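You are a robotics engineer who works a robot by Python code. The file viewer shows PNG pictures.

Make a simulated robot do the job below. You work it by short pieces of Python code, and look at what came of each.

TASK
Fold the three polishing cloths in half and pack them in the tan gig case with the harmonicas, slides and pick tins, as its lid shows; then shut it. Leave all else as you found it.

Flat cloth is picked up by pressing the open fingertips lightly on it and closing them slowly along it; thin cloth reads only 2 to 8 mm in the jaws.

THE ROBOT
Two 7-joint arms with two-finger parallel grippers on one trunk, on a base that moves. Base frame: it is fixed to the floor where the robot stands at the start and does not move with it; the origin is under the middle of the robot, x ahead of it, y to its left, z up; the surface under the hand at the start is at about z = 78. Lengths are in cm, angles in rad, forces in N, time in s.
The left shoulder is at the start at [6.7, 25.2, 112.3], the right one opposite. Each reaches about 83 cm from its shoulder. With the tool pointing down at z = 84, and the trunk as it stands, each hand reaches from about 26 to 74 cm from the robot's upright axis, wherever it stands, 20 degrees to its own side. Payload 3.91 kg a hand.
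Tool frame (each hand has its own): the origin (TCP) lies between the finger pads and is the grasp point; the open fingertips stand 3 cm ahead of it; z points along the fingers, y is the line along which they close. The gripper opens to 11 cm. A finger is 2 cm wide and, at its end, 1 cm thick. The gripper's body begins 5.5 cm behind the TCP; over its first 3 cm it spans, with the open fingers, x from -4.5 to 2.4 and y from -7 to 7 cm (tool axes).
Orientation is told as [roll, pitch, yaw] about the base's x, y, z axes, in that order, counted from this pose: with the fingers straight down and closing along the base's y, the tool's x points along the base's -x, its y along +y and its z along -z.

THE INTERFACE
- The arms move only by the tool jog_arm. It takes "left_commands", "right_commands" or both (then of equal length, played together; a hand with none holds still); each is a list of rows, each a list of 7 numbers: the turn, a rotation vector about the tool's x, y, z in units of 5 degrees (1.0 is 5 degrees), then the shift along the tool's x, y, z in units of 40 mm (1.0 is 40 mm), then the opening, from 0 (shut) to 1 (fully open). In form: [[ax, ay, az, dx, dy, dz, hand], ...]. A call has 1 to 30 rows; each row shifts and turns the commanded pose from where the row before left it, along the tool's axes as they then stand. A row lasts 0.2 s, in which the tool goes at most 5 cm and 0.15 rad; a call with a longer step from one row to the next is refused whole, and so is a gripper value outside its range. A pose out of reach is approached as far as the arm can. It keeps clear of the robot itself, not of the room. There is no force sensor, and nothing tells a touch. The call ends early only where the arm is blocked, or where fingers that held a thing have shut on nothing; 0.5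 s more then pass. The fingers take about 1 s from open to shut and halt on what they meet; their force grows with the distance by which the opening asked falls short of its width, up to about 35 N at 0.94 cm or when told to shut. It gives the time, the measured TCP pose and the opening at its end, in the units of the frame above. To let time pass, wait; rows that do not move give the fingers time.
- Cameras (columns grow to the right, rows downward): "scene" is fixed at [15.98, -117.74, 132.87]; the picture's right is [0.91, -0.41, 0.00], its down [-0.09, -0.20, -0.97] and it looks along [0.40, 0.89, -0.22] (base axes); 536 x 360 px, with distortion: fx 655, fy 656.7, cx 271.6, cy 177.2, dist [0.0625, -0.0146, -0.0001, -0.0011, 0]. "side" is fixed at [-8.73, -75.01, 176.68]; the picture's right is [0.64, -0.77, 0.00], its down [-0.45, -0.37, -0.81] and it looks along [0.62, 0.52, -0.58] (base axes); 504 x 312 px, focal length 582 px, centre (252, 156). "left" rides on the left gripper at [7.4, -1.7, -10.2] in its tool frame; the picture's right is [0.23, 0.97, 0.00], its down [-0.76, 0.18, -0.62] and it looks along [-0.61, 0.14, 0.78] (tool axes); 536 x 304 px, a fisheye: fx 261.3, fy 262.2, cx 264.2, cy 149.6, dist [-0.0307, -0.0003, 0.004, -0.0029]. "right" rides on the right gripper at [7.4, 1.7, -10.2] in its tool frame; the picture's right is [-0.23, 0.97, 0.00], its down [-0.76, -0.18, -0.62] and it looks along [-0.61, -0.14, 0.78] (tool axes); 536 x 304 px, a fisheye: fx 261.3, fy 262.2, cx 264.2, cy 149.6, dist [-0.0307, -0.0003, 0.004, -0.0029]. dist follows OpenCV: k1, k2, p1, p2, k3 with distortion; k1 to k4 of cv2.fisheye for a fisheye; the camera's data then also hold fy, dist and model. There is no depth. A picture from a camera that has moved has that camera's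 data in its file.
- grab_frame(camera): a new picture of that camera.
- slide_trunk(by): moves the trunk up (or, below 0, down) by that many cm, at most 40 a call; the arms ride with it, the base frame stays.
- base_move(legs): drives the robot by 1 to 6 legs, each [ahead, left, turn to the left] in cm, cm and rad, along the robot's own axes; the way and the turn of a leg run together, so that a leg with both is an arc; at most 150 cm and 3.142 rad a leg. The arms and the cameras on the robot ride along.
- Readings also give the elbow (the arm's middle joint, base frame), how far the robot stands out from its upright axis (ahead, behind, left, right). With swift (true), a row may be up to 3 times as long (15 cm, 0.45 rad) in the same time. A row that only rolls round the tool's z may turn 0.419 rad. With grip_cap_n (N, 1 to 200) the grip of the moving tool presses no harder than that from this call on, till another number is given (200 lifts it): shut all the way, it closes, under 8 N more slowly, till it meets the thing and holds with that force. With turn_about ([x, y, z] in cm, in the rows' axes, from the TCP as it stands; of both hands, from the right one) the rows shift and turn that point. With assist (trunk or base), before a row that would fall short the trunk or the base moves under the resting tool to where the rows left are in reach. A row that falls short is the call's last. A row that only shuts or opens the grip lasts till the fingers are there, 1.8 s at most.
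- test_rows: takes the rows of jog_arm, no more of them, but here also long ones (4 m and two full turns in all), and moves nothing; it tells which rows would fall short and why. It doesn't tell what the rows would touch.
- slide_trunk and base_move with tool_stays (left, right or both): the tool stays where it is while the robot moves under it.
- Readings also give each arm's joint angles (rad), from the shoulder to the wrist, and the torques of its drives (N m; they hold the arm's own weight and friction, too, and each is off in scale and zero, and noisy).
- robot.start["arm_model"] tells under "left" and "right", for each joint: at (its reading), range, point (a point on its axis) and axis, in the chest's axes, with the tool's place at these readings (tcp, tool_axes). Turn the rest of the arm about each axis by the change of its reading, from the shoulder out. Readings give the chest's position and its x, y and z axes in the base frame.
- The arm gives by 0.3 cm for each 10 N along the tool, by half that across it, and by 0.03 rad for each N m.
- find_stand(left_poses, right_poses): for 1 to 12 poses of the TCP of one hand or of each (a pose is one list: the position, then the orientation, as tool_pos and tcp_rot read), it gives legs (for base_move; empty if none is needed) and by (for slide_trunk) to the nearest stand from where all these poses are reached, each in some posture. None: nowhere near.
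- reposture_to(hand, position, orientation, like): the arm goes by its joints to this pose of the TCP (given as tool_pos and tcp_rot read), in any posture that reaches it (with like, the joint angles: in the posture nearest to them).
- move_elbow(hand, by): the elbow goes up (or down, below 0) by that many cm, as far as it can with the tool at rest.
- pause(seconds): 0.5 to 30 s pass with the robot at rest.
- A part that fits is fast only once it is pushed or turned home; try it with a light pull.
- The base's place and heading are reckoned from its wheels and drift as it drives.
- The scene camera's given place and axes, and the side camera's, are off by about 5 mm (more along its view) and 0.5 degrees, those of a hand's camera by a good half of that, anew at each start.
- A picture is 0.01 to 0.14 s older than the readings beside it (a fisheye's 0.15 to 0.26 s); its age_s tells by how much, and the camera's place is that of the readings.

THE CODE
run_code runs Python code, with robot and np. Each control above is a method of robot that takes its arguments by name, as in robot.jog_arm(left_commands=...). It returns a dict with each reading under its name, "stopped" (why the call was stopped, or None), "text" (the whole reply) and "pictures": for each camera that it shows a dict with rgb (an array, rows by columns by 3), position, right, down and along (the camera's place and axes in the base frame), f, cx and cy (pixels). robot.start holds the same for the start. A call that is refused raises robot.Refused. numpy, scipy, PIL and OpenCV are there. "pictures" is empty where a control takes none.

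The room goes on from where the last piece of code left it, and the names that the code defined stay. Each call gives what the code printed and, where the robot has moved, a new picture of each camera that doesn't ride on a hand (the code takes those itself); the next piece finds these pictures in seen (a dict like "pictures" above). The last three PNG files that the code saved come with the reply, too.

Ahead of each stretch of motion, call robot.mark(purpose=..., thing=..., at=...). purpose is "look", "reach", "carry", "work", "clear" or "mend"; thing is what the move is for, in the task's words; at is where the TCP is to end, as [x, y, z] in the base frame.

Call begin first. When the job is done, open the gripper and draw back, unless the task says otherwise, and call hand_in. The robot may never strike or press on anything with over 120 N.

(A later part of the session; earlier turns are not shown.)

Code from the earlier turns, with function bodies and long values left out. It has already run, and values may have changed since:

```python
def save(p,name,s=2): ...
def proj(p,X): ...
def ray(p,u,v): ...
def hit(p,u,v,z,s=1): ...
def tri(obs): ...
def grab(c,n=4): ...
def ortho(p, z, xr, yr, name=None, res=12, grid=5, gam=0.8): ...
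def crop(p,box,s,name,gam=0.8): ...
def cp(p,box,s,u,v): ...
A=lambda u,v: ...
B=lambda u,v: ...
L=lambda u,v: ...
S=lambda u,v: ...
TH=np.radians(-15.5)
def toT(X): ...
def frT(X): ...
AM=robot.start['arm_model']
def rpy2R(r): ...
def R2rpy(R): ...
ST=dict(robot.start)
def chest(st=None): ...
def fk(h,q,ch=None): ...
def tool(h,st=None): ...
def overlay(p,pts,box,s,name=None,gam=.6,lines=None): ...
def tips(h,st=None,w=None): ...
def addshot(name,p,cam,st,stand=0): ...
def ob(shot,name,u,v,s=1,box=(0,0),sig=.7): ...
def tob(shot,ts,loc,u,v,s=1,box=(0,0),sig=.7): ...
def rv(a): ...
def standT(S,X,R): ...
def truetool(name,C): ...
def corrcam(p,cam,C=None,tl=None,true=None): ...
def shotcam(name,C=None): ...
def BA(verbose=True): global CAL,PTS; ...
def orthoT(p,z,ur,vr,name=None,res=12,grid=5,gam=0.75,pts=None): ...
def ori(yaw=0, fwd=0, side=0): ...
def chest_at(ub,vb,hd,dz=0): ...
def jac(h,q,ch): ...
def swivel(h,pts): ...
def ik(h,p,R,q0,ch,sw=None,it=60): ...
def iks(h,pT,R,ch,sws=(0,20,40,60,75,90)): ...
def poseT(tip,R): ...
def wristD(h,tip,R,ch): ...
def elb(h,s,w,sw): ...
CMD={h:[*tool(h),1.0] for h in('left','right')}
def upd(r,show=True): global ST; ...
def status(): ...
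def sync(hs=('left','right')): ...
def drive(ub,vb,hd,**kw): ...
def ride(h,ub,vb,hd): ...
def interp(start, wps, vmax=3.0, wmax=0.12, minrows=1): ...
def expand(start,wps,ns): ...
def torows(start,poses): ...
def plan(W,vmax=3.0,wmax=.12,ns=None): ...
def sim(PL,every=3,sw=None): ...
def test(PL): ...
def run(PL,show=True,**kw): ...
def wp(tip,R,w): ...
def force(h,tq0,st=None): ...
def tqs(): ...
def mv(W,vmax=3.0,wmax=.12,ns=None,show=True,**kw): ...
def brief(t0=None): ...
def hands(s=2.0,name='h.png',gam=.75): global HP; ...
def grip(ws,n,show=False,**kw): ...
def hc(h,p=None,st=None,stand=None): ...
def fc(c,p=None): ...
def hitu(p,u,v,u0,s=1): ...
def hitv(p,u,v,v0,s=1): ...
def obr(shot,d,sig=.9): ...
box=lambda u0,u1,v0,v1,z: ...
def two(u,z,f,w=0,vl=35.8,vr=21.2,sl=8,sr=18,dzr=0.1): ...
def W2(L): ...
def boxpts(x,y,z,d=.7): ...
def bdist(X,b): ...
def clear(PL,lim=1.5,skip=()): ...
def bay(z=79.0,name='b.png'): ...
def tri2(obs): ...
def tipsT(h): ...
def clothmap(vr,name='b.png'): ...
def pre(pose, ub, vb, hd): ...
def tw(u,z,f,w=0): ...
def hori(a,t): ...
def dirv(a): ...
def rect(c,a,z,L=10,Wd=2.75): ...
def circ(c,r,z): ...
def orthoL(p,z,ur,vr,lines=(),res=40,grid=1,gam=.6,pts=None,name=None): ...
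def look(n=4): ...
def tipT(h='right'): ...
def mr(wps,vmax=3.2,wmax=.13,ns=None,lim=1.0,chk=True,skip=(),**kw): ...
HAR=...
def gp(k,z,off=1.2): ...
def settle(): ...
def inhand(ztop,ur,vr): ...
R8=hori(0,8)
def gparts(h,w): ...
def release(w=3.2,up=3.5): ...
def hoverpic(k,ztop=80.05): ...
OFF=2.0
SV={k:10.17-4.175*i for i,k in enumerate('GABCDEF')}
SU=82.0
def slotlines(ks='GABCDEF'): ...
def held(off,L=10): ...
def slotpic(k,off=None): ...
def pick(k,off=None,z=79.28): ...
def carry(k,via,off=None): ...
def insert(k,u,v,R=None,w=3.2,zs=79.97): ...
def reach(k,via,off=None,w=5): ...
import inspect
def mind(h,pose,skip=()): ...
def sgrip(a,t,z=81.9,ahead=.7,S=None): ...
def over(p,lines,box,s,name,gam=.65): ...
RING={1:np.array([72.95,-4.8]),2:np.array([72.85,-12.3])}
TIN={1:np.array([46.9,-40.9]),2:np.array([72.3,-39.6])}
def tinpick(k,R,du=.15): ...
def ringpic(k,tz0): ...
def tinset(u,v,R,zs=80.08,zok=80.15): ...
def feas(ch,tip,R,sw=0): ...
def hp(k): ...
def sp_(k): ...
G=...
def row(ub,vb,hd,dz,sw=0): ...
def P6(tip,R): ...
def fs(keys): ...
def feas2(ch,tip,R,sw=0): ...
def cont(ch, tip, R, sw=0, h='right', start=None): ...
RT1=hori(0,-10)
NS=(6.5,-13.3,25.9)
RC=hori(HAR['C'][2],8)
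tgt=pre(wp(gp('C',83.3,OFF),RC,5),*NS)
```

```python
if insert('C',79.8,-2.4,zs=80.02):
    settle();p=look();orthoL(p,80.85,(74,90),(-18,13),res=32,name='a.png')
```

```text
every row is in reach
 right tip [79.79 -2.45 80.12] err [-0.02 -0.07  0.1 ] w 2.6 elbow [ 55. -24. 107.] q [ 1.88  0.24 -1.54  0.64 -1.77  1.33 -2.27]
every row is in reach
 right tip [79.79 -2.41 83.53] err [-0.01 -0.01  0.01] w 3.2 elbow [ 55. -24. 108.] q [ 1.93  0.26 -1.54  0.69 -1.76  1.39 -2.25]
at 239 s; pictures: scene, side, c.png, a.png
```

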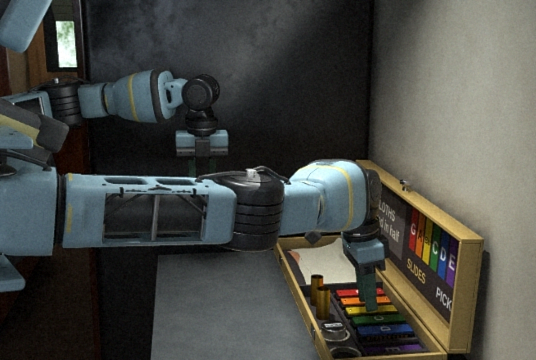

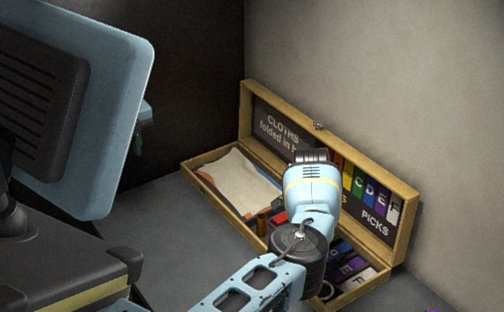

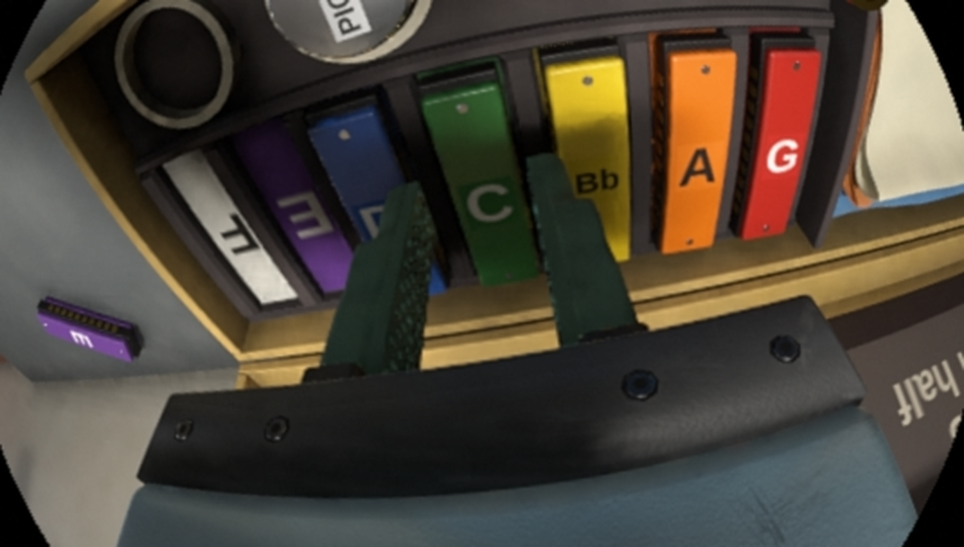

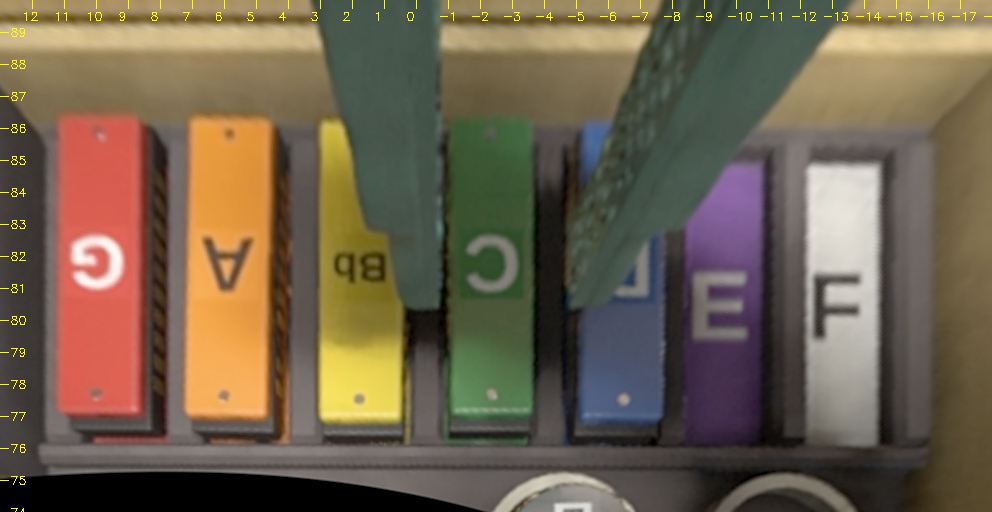

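```python
RT1=hori(0,-8)
robot.mark(purpose='reach',thing='pick tin',at=poseT([*TIN[1],79.3],RT1).tolist())
if mr([wp([78,-6,85.5],R8,3.6),wp([66,-22,85.6],hori(0,1),5.2),wp([52,-37,84.6],hori(0,-6),6.6),wp([*TIN[1],83],RT1,7)],vmax=3.8,lim=2):
    settle();p=look();save(p,'b.png',1.8)
    orthoL(p,80.25,(40,54),(-48,-33),lines=[circ(TIN[1],2.2,80.25),circ(TIN[1],2.2,78.15)],res=50,name='a.png')
    orthoL(p,80.05,(40,56),(-61,-45),lines=[rect(HAR['F'][:2],HAR['F'][2],80.05)],res=40,name='c.png')
```

```text
every row is in reach
 right tip [ 46.92 -40.9   82.93] err [ 0.02 -0.01 -0.07] w 7.1 elbow [ 33. -65. 114.] q [ 1.78  1.82 -1.63  2.4  -1.65  1.36 -2.12]
at 243 s; pictures: scene, side, b.png, a.png, c.png
```

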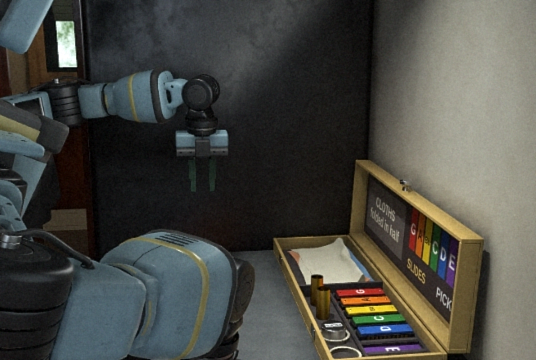

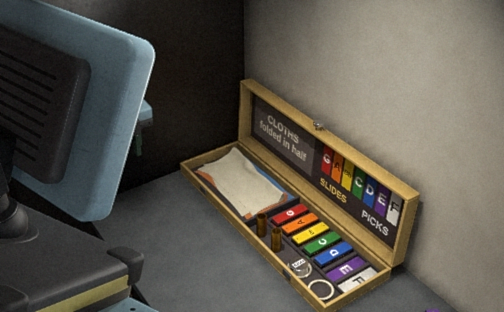

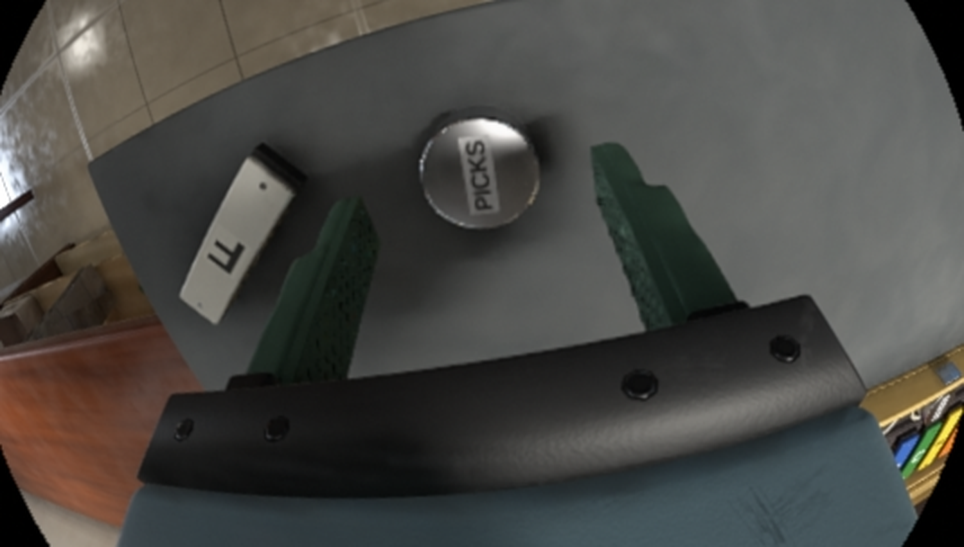

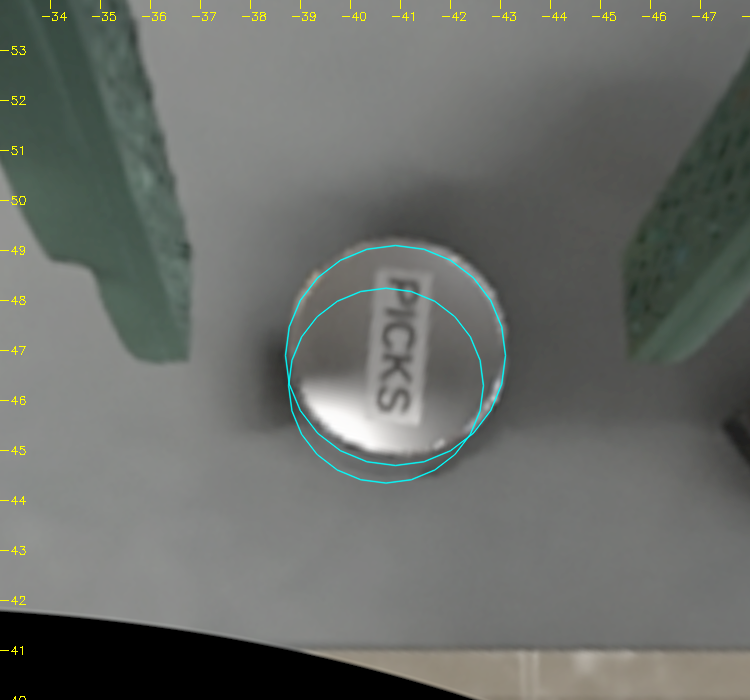

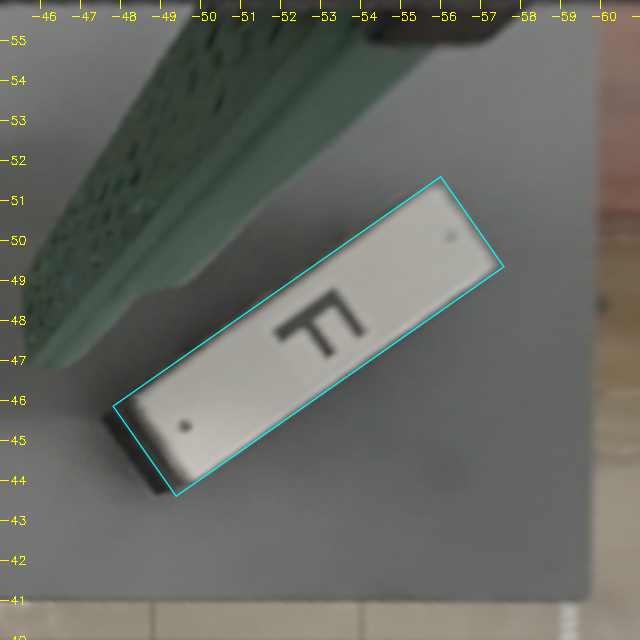

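```python
HAR['F']=(47.73,-52.95,-54.5);TIN[1]=np.array([47.08,-40.92])
mr([wp([TIN[1][0]-.05,TIN[1][1],79.3],RT1,5.8)],ns=[4],chk=False);grip({'right':0},1);w=ST['right_gripper_width'];print('w',w,tipT())
if 4.0<w<4.6:
    tz0=tipT()[2];p0,R,_=CMD['right'];RING[2]=np.array([72.8,-12.28])
    robot.mark(purpose='carry',thing='pick tin',at=poseT([*RING[2],80.1],RT1).tolist())
    if mr([[p0+[0,0,3],R,0],wp([54,-34,84.4],RT1,0),wp([68,-18,84.6],RT1,0),wp([71.8,-13.3,84],RT1,0),wp([*RING[2],82.3],RT1,0)],vmax=3.4,lim=1.5): p=ringpic(2,tz0)
```

```text
every row is in reach
 right tip [ 47.03 -40.88  79.24] err [ 0.    0.03 -0.06] w 5.8 elbow [ 34. -65. 113.] q [ 1.71  1.77 -1.7   2.35 -1.74  1.26 -2.1 ]
w 4.22 [ 47.03 -40.86  79.24]
every row is in reach
 right tip [ 72.81 -12.23  82.39] err [0.01 0.04 0.09] w 4.22 elbow [ 56. -36. 108.] q [ 1.89  0.61 -1.53  1.13 -1.55  1.54 -2.18]
tip [ 72.82 -12.26  82.36] bottom z 81.27000000000001
at 249 s; pictures: scene, side, b.png, a.png
```

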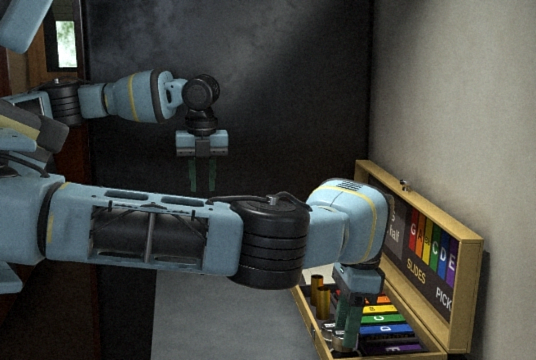

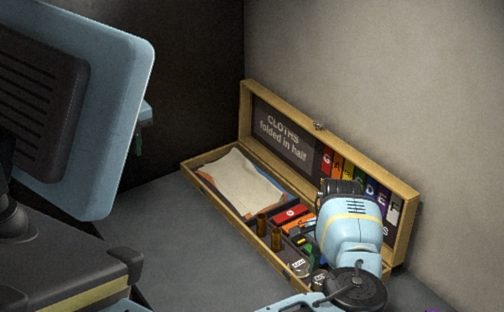

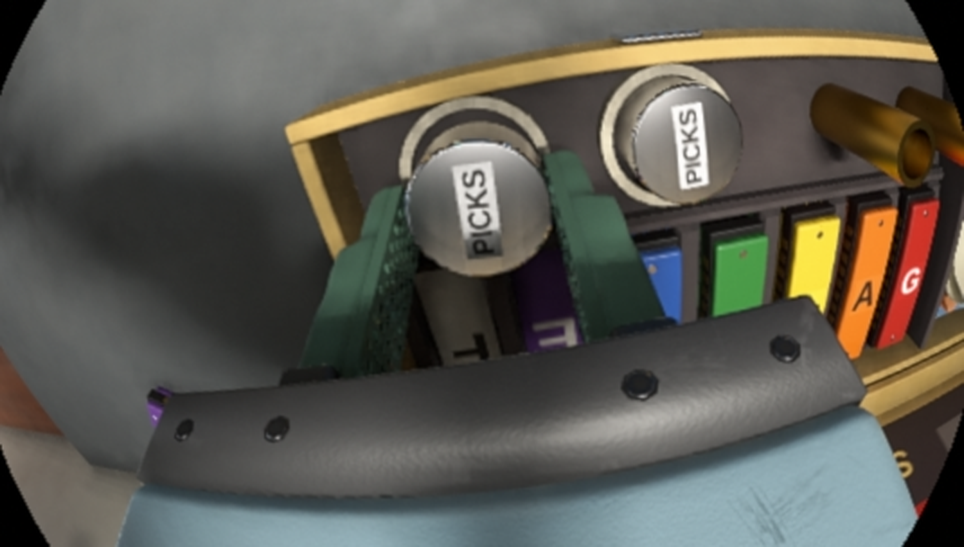

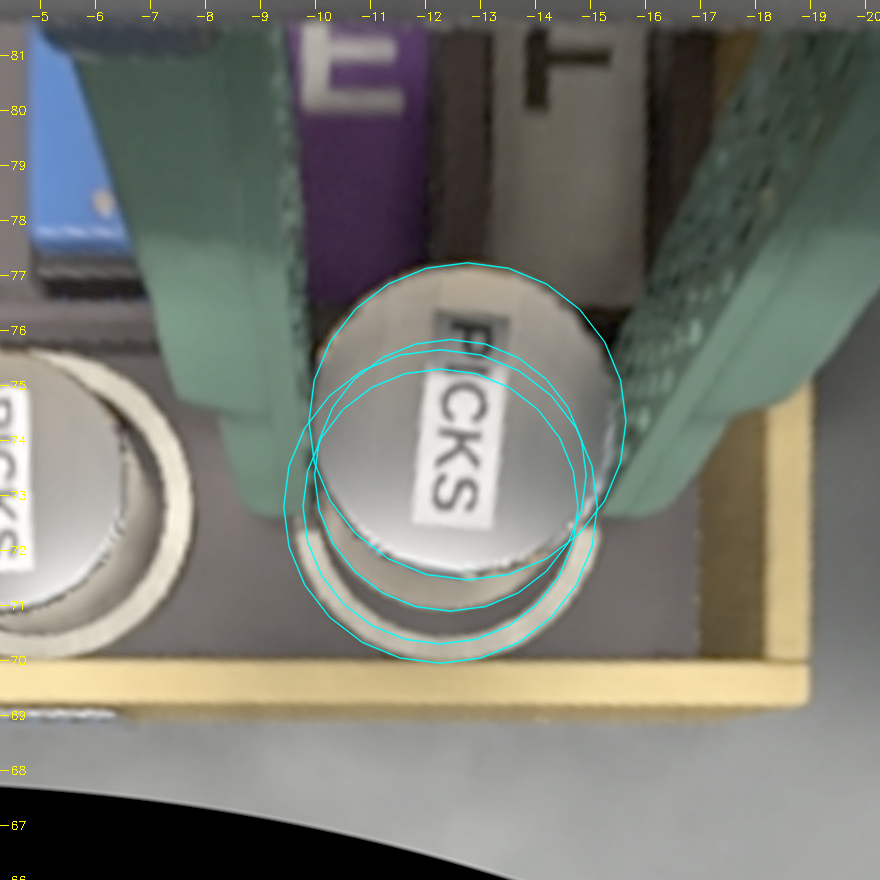

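```python
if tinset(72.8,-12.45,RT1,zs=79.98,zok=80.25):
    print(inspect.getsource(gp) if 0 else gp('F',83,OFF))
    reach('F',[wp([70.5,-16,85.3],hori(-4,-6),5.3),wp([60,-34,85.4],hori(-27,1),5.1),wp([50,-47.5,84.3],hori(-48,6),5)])
```

```text
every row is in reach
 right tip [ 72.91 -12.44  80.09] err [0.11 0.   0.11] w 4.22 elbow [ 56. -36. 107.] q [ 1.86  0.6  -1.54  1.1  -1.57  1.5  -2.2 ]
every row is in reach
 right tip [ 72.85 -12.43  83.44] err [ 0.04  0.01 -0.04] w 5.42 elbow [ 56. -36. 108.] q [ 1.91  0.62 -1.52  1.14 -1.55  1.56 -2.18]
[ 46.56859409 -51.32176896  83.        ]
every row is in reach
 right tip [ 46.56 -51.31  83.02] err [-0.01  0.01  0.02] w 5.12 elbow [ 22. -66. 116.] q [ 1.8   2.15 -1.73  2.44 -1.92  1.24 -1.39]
at 256 s; pictures: scene, side, c.png, a.png, b.png
```

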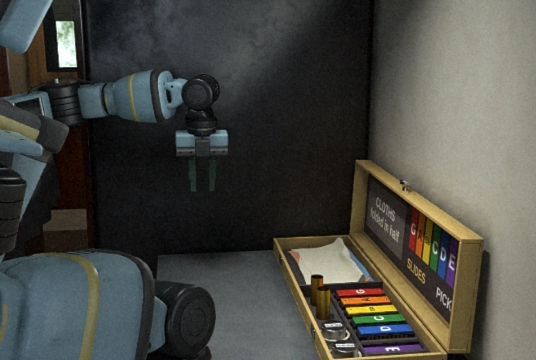

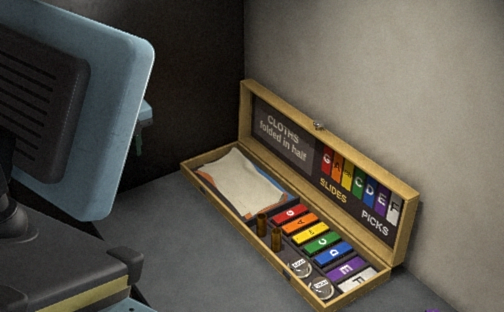

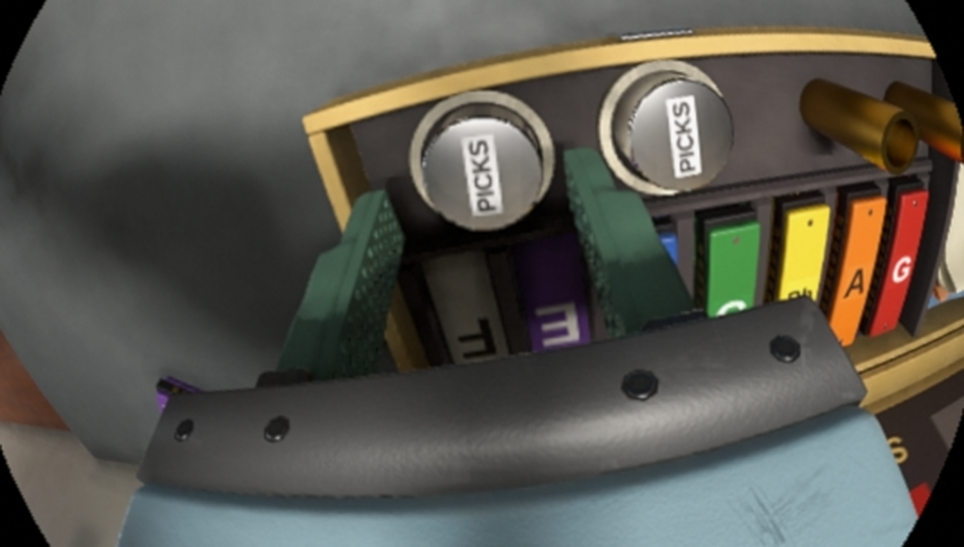

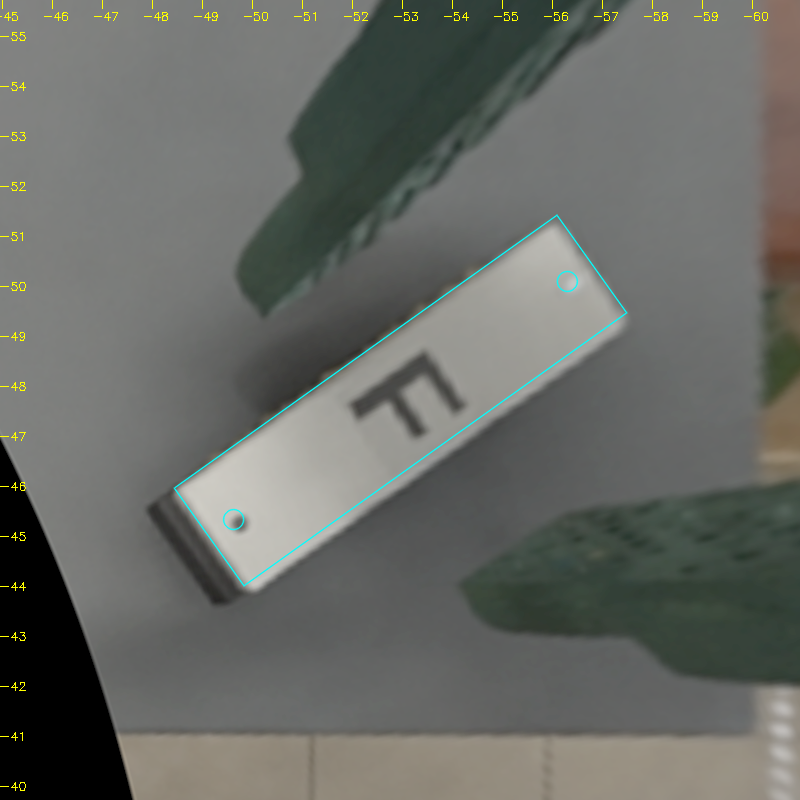

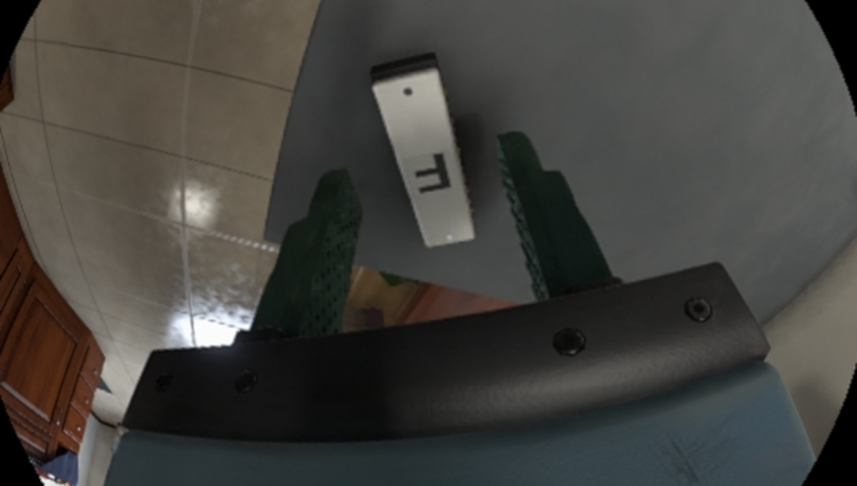

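```python
HAR['F']=(47.68,-52.98,-54.5)
if pick('F',z=79.33):
    p0,R,_=CMD['right'];u=SU-OFF-.2
    robot.mark(purpose='carry',thing='F harmonica',at=poseT([u,SV['F'],80.1],R8).tolist())
    if mr([[p0+[0,0,3],R,0],wp([53,-45,84.6],hori(-43,8),0),wp([72,-24,85.3],hori(-10,8),0),wp([79,-16.3,84.8],R8,0),wp([u,SV['F']+.1,83.0],R8,0)],vmax=3.4): slotpic('F')
```

```text
every row is in reach
 right tip [ 46.58 -51.27  79.27] err [ 0.07  0.08 -0.06] w 4.22 elbow [ 24. -66. 116.] q [ 1.77  2.09 -1.85  2.39 -2.02  1.14 -1.32]
w 2.6 [ 46.56 -51.27  79.29]
every row is in reach
 right tip [ 79.82 -14.69  82.91] err [ 0.01  0.1  -0.09] w 2.6 elbow [ 56. -37. 108.] q [ 1.91  0.66 -1.55  1.14 -1.77  1.38 -2.2 ]
tip [ 79.79 -14.7   82.94]
at 262 s; pictures: scene, side, a.png
```

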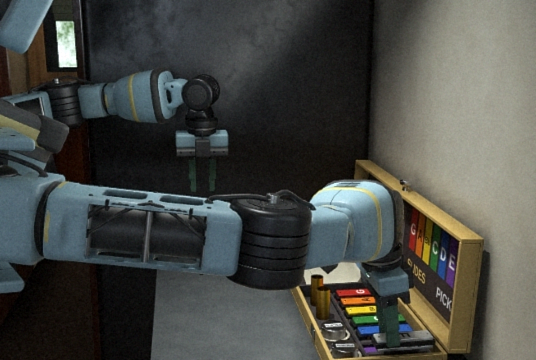

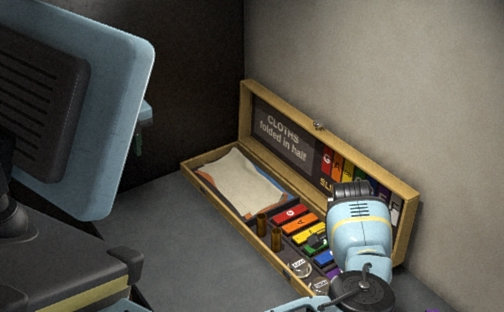

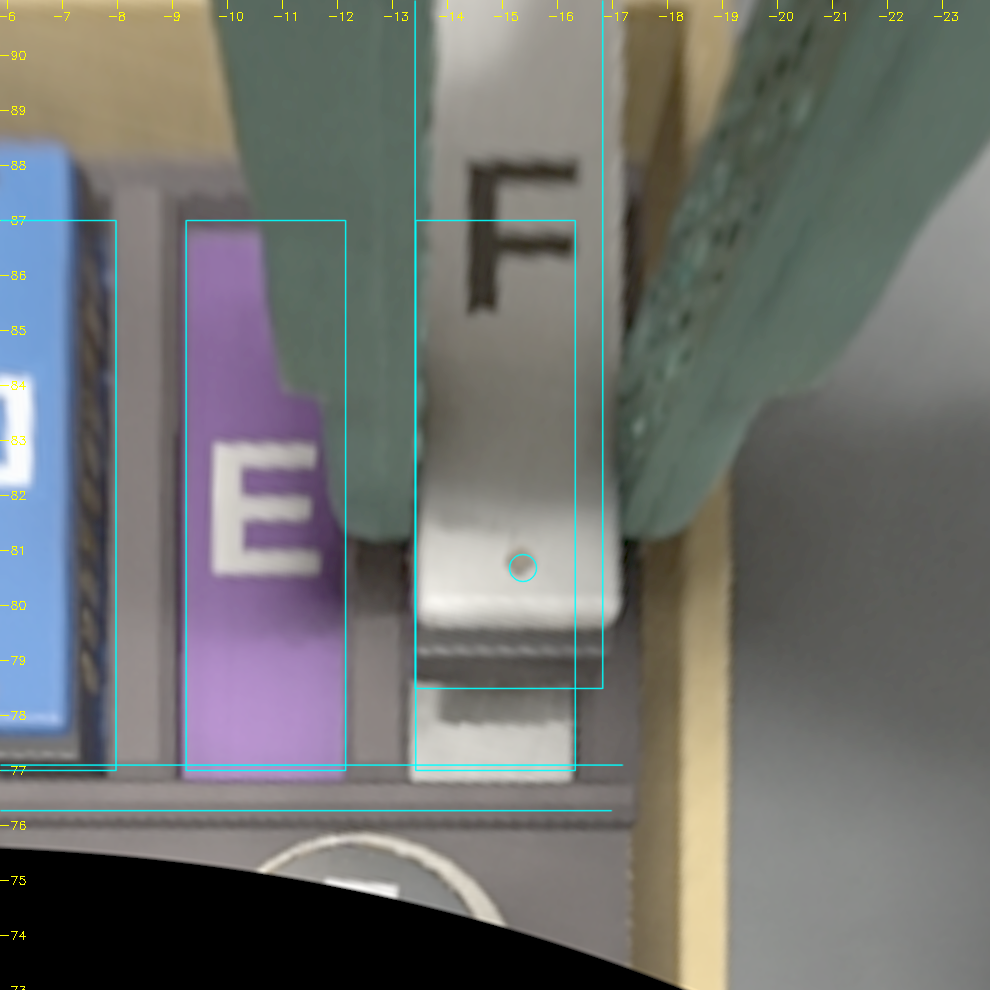

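```python
u,v=79.7,-14.77
mr([wp([u,v,81.4],R8,0),wp([u,v,80.05],R8,0)],ns=[3,3],chk=False)
if tipT()[2]<80.27:
    robot.mark(purpose='clear',thing='F harmonica',at=poseT([u,v+.1,83.5],R8).tolist())
    mr([wp([u,v+.1,80.05],R8,3.1),wp([u,v+.1,83.55],R8,3.1)],ns=[2,2],chk=False)
settle();p=look();orthoL(p,80.85,(74,90),(-20,11),res=32,name='a.png');save(p,'c.png',1.8)
```

```text
every row is in reach
 right tip [ 79.71 -14.75  80.19] err [-0.    0.03  0.14] w 2.6 elbow [ 56. -37. 107.] q [ 1.87  0.65 -1.56  1.11 -1.78  1.33 -2.2 ]
every row is in reach
 right tip [ 79.72 -14.62  83.54] err [ 0.03  0.03 -0.01] w 3.1 elbow [ 56. -37. 108.] q [ 1.92  0.66 -1.54  1.14 -1.76  1.39 -2.2 ]
at 266 s; pictures: scene, side, a.png, c.png
```

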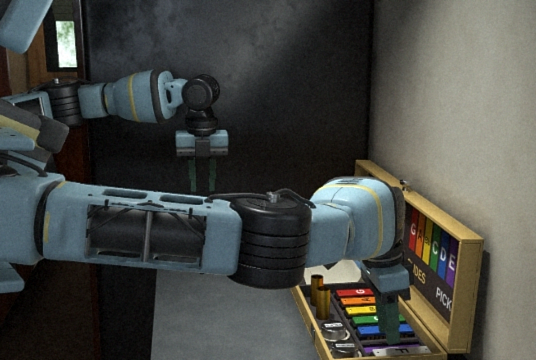

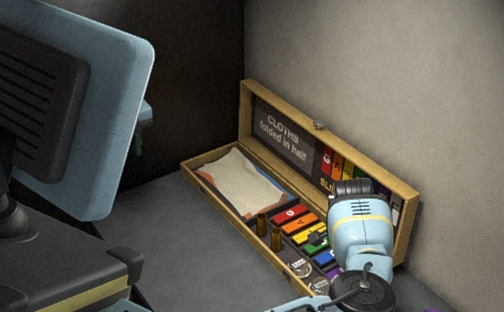

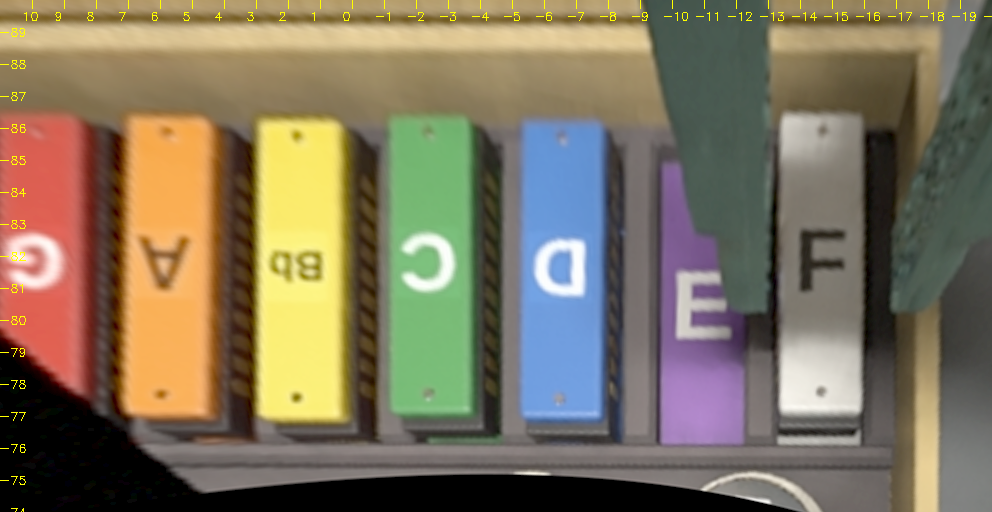

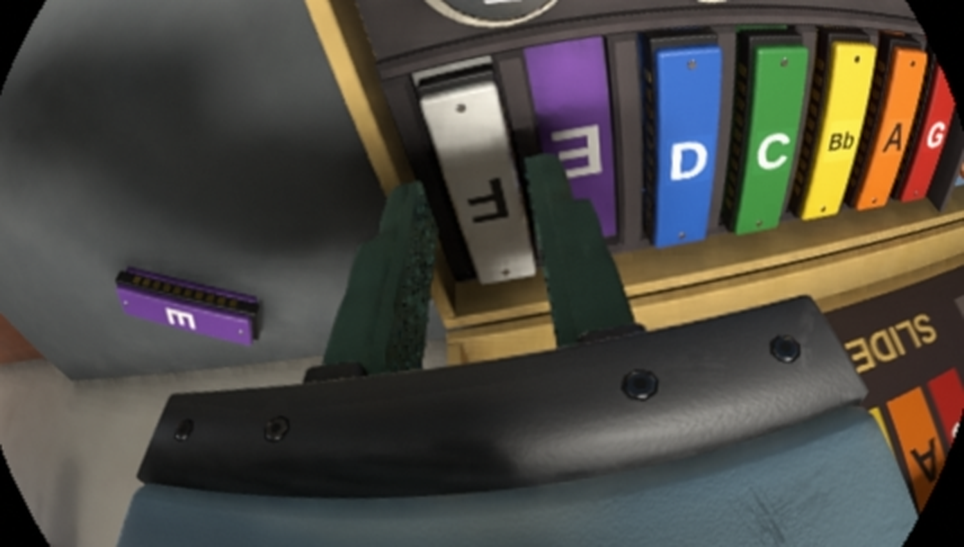

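```python
pl=grab('left',4);save(pl,'a.png',2)
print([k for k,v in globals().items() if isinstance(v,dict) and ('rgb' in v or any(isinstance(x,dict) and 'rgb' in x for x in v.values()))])
print(robot.start['stands out'] if 'stands out' in robot.start else robot.start.keys())
```

```text
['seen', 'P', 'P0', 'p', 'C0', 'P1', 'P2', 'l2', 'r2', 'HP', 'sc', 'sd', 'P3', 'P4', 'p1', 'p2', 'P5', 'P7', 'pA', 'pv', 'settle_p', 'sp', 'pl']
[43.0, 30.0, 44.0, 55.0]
at 266 s; pictures: a.png
```

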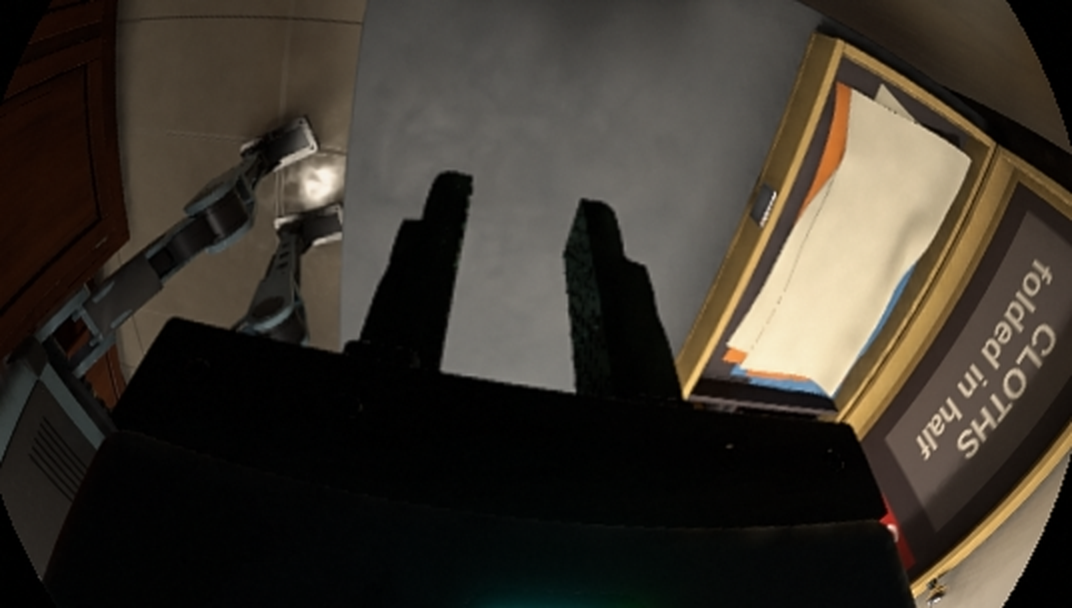

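```python
orthoT(pl,4,(-20,50),(-60,30),name='a.png',res=8,grid=10)
HINGE=np.array([88.1,81.6]);KN=np.array([90.8,12.9,102.6])
def knob(phi,K=None):
    K=KN if K is None else K;a=np.radians(phi);d=np.array([K[0],K[2]])-HINGE
    return np.array([HINGE[0]+d[0]*np.cos(a)-d[1]*np.sin(a),K[1],HINGE[1]+d[0]*np.sin(a)+d[1]*np.cos(a)])
print(knob(95))
ql=ST['left_joint angles']
for st in[(21,-33,25),(21,-35,25),(21,-37,25),(21,-36,20),(21,-38,20),(21,-38,15),(21,-40,15),(19,-38,25),(19,-36,30),(21,-33,30)]:
    ch=chest_at(st[0],st[1],np.radians(st[2])+TH,0);s=''
    for k in('E','sE'):
        b=min([cont(ch,*a) for a in (hp('E') if k=='E' else G[k])],key=lambda x:x[0]);s+=' | %s %.2f j%d %.0f'%(k,*b[:3])
    for phi,t in((0,45),(0,60),(45,55),(95,55)):
        b=cont(ch,knob(phi),hori(0,t),h='left',start=[2,.6,-1.5,1.3,1.6,-1.4,0]);s+=' | L%d/%d %.2f j%d %.0f'%(phi,t,*b[:3])
    print(st,s)
print(ql,AM['left']['range'])
```

```text
[66.94459083 12.9        82.45945509]
(21, -33, 25)  | E 0.00 j7 49 | sE 0.52 j2 59 | L0/45 0.60 j2 63 | L0/60 0.79 j2 59 | L45/55 0.76 j4 46 | L95/55 0.61 j4 42
(21, -35, 25)  | E 0.02 j7 50 | sE 0.44 j2 60 | L0/45 0.50 j4 63 | L0/60 0.80 j2 60 | L45/55 0.80 j4 47 | L95/55 0.65 j4 43
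(21, -37, 25)  | E 0.04 j7 51 | sE 0.35 j2 62 | L0/45 0.33 j4 64 | L0/60 0.79 j2 61 | L45/55 0.85 j4 48 | L95/55 0.70 j4 44
(21, -36, 20)  | E -0.54 j7 52 | sE 0.19 j2 63 | L0/45 0.75 j4 61 | L0/60 0.89 j1 58 | L45/55 0.73 j4 45 | L95/55 0.60 j4 42
(21, -38, 20)  | E -0.12 j7 53 | sE -1.45 j2 64 | L0/45 0.66 j4 62 | L0/60 0.89 j1 59 | L45/55 0.78 j4 46 | L95/55 0.65 j4 43
(21, -38, 15)  | E -2.04 j7 55 | sE -29.95 j2 64 | L0/45 0.80 j1 60 | L0/60 0.88 j1 57 | L45/55 0.69 j4 44 | L95/55 0.58 j4 41
(21, -40, 15)  | E -1.88 j7 56 | sE -33.79 j3 64 | L0/45 0.80 j4 61 | L0/60 0.88 j1 58 | L45/55 0.74 j4 45 | L95/55 0.63 j4 43
(19, -38, 25)  | E -0.60 j7 53 | sE 0.22 j2 64 | L0/45 -25.00 j3 64 | L0/60 0.58 j4 63 | L45/55 0.94 j1 50 | L95/55 0.79 j4 46
(19, -36, 30)  | E 0.00 j7 50 | sE 0.54 j2 60 | L0/45 -14.93 j4 64 | L0/60 0.18 j4 64 | L45/55 0.93 j1 51 | L95/55 0.83 j4 47
(21, -33, 30)  | E 0.03 j7 47 | sE 0.53 j6 56 | L0/45 -8.82 j4 64 | L0/60 0.60 j2 61 | L45/55 0.86 j4 48 | L95/55 0.70 j4 44
[2.164, 0.559, -1.545, 1.312, 1.571, -1.696, -1.267] [[-1.15192, 2.96706], [-0.40143, 2.56563], [-2.56563, 2.56563], [0.03491, 2.51327], [-2.86234, 2.86234], [-2.00713, 2.00713], [-3.00197, 3.00197]]
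at 266 s; pictures: a.png
```

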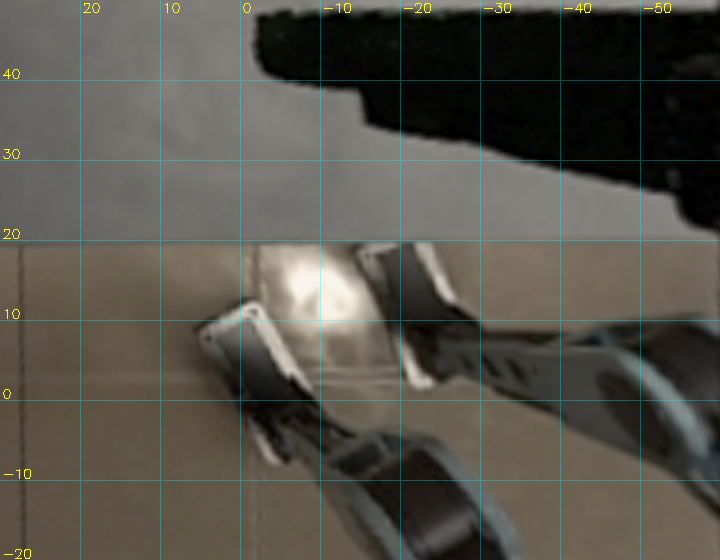

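```python
for st in[(21,-36,26),(21.5,-36,26),(21.5,-37,26),(21.5,-35,28),(21,-37,28),(21.5,-38,27)]:
    ch=chest_at(st[0],st[1],np.radians(st[2])+TH,0);s=''
    for t in(5,8,12,16):
        R=hori(58.2,t);b=min([cont(ch,gp('E',z,OFF),R) for z in(79.28,83)],key=lambda x:x[0]);s+=' | t%d %.2f j%d'%(t,*b[:2])
    b=min([cont(ch,*a) for a in G['sE']],key=lambda x:x[0]);s+=' | sE %.2f %.0f'%(b[0],b[2])
    for phi,t,a in((0,55,0),(0,55,10),(0,65,0)):
        b=cont(ch,knob(phi),hori(a,t),h='left',start=[2,.6,-1.5,1.3,1.6,-1.4,0]);s+=' | L%d/%d %.2f j%d %.0f'%(t,a,*b[:3])
    print(st,s)
status()
sd_=grab('side',8);crop(sd_,(300,108,340,142),20,'a.png',.7);sc_=grab('scene',8);crop(sc_,(385,168,425,202),20,'b.png',.7)
```

```text
(21, -36, 26)  | t5 0.03 j7 | t8 0.04 j7 | t12 0.05 j7 | t16 0.07 j7 | sE 0.43 60 | L55/0 0.70 j2 62 | L55/10 0.69 j2 61 | L65/0 0.80 j2 60
(21.5, -36, 26)  | t5 0.04 j7 | t8 0.06 j7 | t12 0.07 j7 | t16 0.08 j7 | sE 0.44 60 | L55/0 0.73 j2 61 | L55/10 0.72 j2 60 | L65/0 0.82 j2 59
(21.5, -37, 26)  | t5 0.05 j7 | t8 0.07 j7 | t12 0.08 j7 | t16 0.10 j7 | sE 0.39 61 | L55/0 0.72 j2 62 | L55/10 0.72 j2 61 | L65/0 0.82 j2 60
(21.5, -35, 28)  | t5 0.05 j7 | t8 0.06 j7 | t12 0.07 j7 | t16 0.08 j7 | sE 0.54 58 | L55/0 0.65 j2 62 | L55/10 0.64 j2 61 | L65/0 0.75 j2 60
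(21, -37, 28)  | t5 0.05 j7 | t8 0.07 j7 | t12 0.08 j7 | t16 0.10 j7 | sE 0.46 60 | L55/0 0.56 j4 63 | L55/10 0.61 j2 62 | L65/0 0.72 j2 61
(21.5, -38, 27)  | t5 0.07 j7 | t8 0.08 j7 | t12 0.10 j7 | t16 0.12 j7 | sE 0.38 61 | L55/0 0.64 j4 62 | L55/10 0.68 j2 61 | L65/0 0.78 j2 61
t 265.8 base [  6.19 -13.38] 26.0 chest [ 10.55 -11.27 113.31] out [69.0, 30.0, 47.0, 50.0]
  left tcp [51.2  33.61 99.95] tip [51.2  33.82 96.96] err [ 0.    0.   -0.01] 0.0 w 2.94 elbow [ 21.2  38.7 115.6] sw -1 
     q [2.164, 0.559, -1.545, 1.312, 1.571, -1.696, -1.267] tq [19.5, 0.29, 7.11, 0.13, -0.12, 0.07, 0.03]
  right tcp [ 79.32 -14.62  86.48] tip [ 79.72 -14.61  83.51] err [ 0.04  0.05 -0.04] 0.43 w 3.1 elbow [ 56.  -37.4 108.5] sw -1 
     q [1.916, 0.663, -1.539, 1.138, -1.756, 1.389, -2.203] tq [19.6, -0.02, 6.18, 1.11, -0.05, -0.01, -0.08]
at 266 s; pictures: a.png, b.png
```

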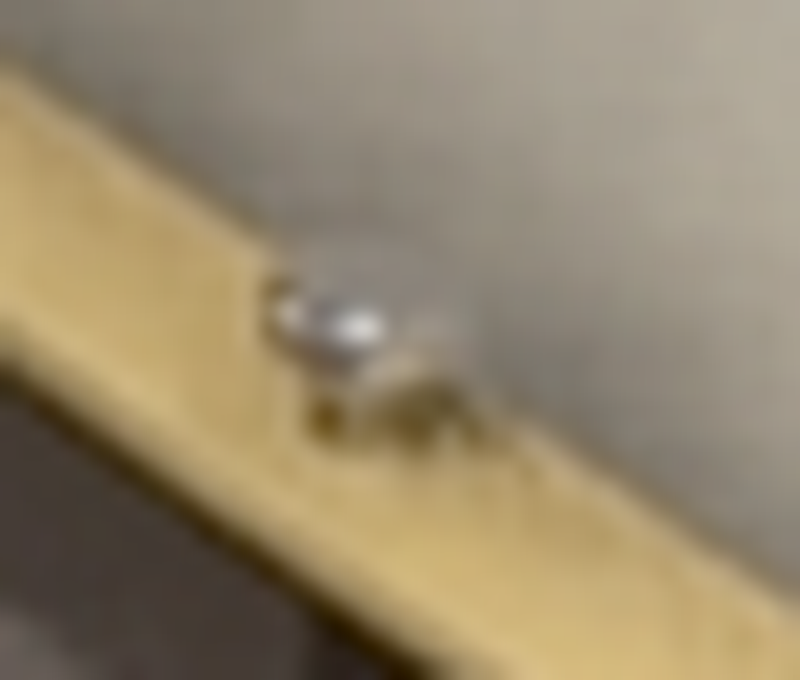

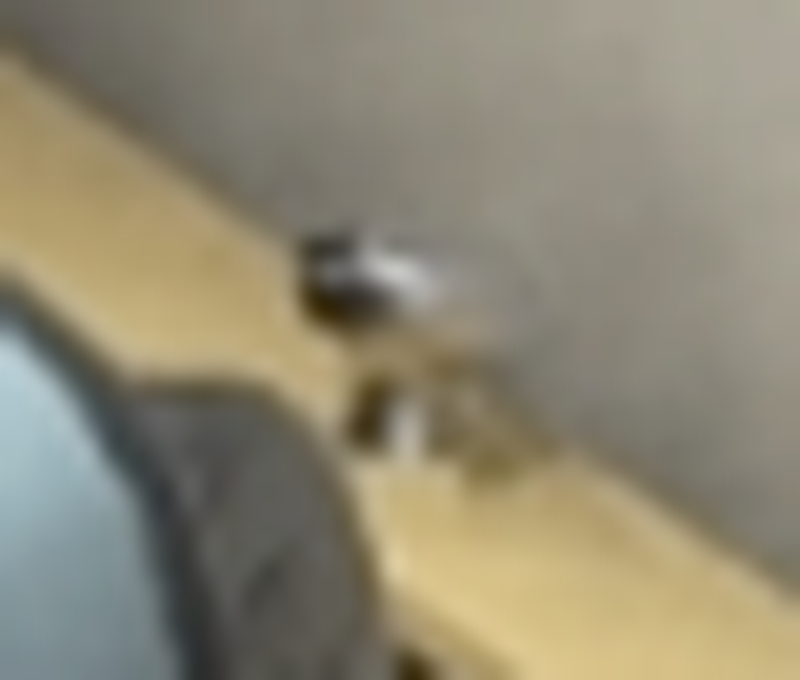

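```python
NS=(21.3,-36.6,26.0)
RE=hori(HAR['E'][2],8)
robot.mark(purpose='reach',thing='E harmonica',at=poseT(gp('E',79.28,OFF),RE).tolist())
tgt=pre(wp(gp('E',83.8,OFF),RE,5),*NS);print(toT(tgt[0]))
if mr([wp([76.5,-14,84.6],hori(17,8),3.7),tgt],vmax=3.8,wmax=.14,lim=2):
    drive(*NS);STAND=8
    hoverpic('E')
```

```text
[ 69.57 -13.05  86.77]
every row is in reach
 right tip [ 69.87 -12.69  83.8 ] err [ 0.08  0.01 -0.  ] w 5.0 elbow [ 55. -43. 109.] q [ 1.92  0.83 -1.57  1.6  -1.7   1.34 -2.94]
t 271.2 base [ 21.48 -37.05] 25.4 chest [ 25.82 -35.07 113.3 ] out [67.0, 30.0, 47.0, 55.0]
  left tcp [66.76  9.61 99.96] tip [66.75  9.82 96.97] err [0. 0. 0.] 0.0 w 2.94 elbow [ 36.9  14.8 115.6] sw -1 
     q [2.164, 0.559, -1.545, 1.312, 1.571, -1.696, -1.267] tq [19.43, -0.13, 7.23, 0.12, -0.06, 0.14, 0.04]
  right tcp [ 84.91 -37.12  86.77] tip [ 85.13 -36.76  83.8 ] err [0. 0. 0.] 0.0 w 5.0 elbow [ 70.1 -67.  108.9] sw 0 
     q [1.915, 0.833, -1.566, 1.597, -1.7, 1.335, -2.936] tq [17.55, 0.17, 7.19, 1.57, -0.03, -0.03, -0.04]
at 272 s; pictures: scene, side, a.png, b.png
```

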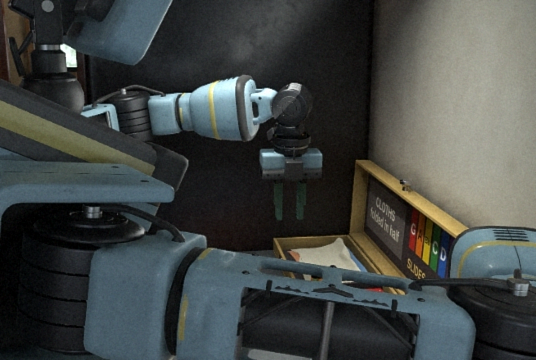

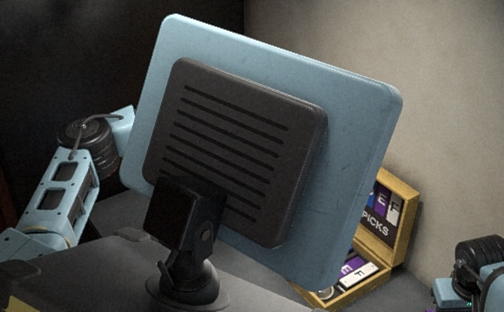

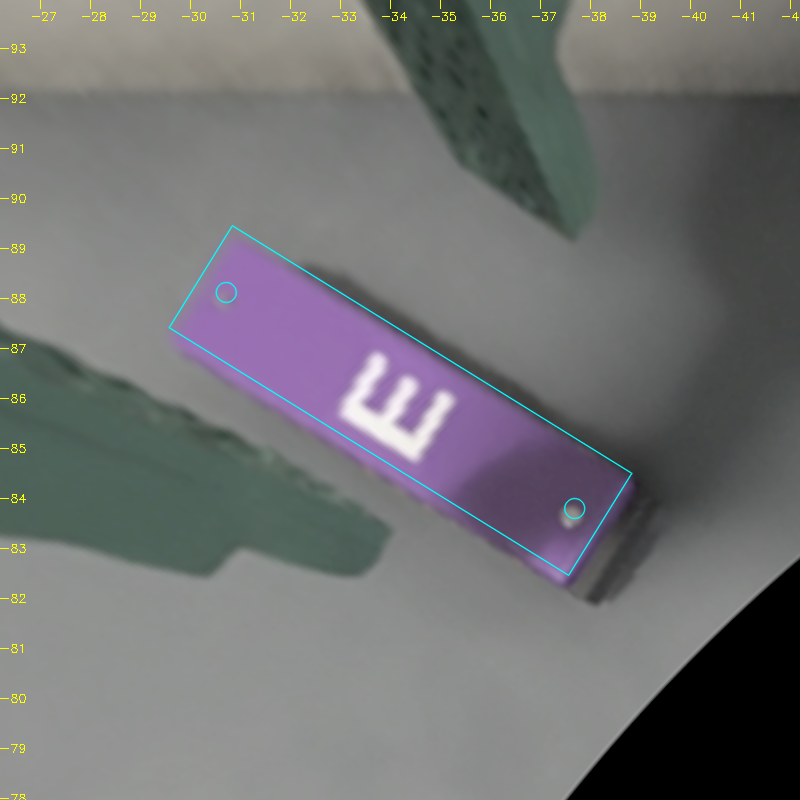

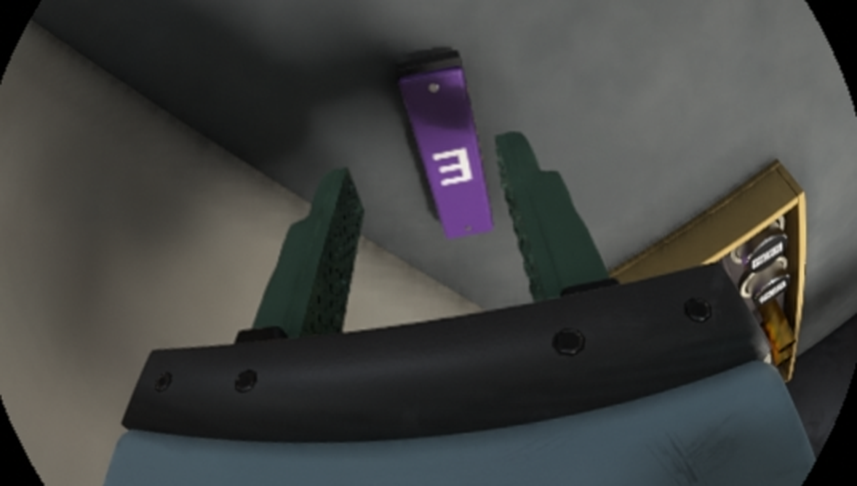

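```python
HAR['E']=(85.8,-34.13,58.3)
if pick('E'): carry('E',[wp([82.8,-33,84.6],hori(42,8),0),wp([79.9,-24,85.3],hori(14,8),0),wp([79.7,-17,85.2],R8,0)])
```

```text
every row is in reach
 right tip [ 84.81 -35.93  79.19] err [ 0.06 -0.1  -0.09] w 4.2 elbow [ 70. -66. 107.] q [ 1.84  0.79 -1.59  1.55 -1.75  1.26 -2.92]
w 2.6 [ 84.81 -35.91  79.21]
every row is in reach
 right tip [ 80.04 -10.77  82.69] err [ 0.04 -0.07 -0.01] w 2.59 elbow [ 66. -40. 107.] q [ 1.92 -0.02 -1.56  0.85 -1.82  1.45 -1.81]
tip [ 80.06 -10.77  82.67]
at 277 s; pictures: scene, side, a.png
```

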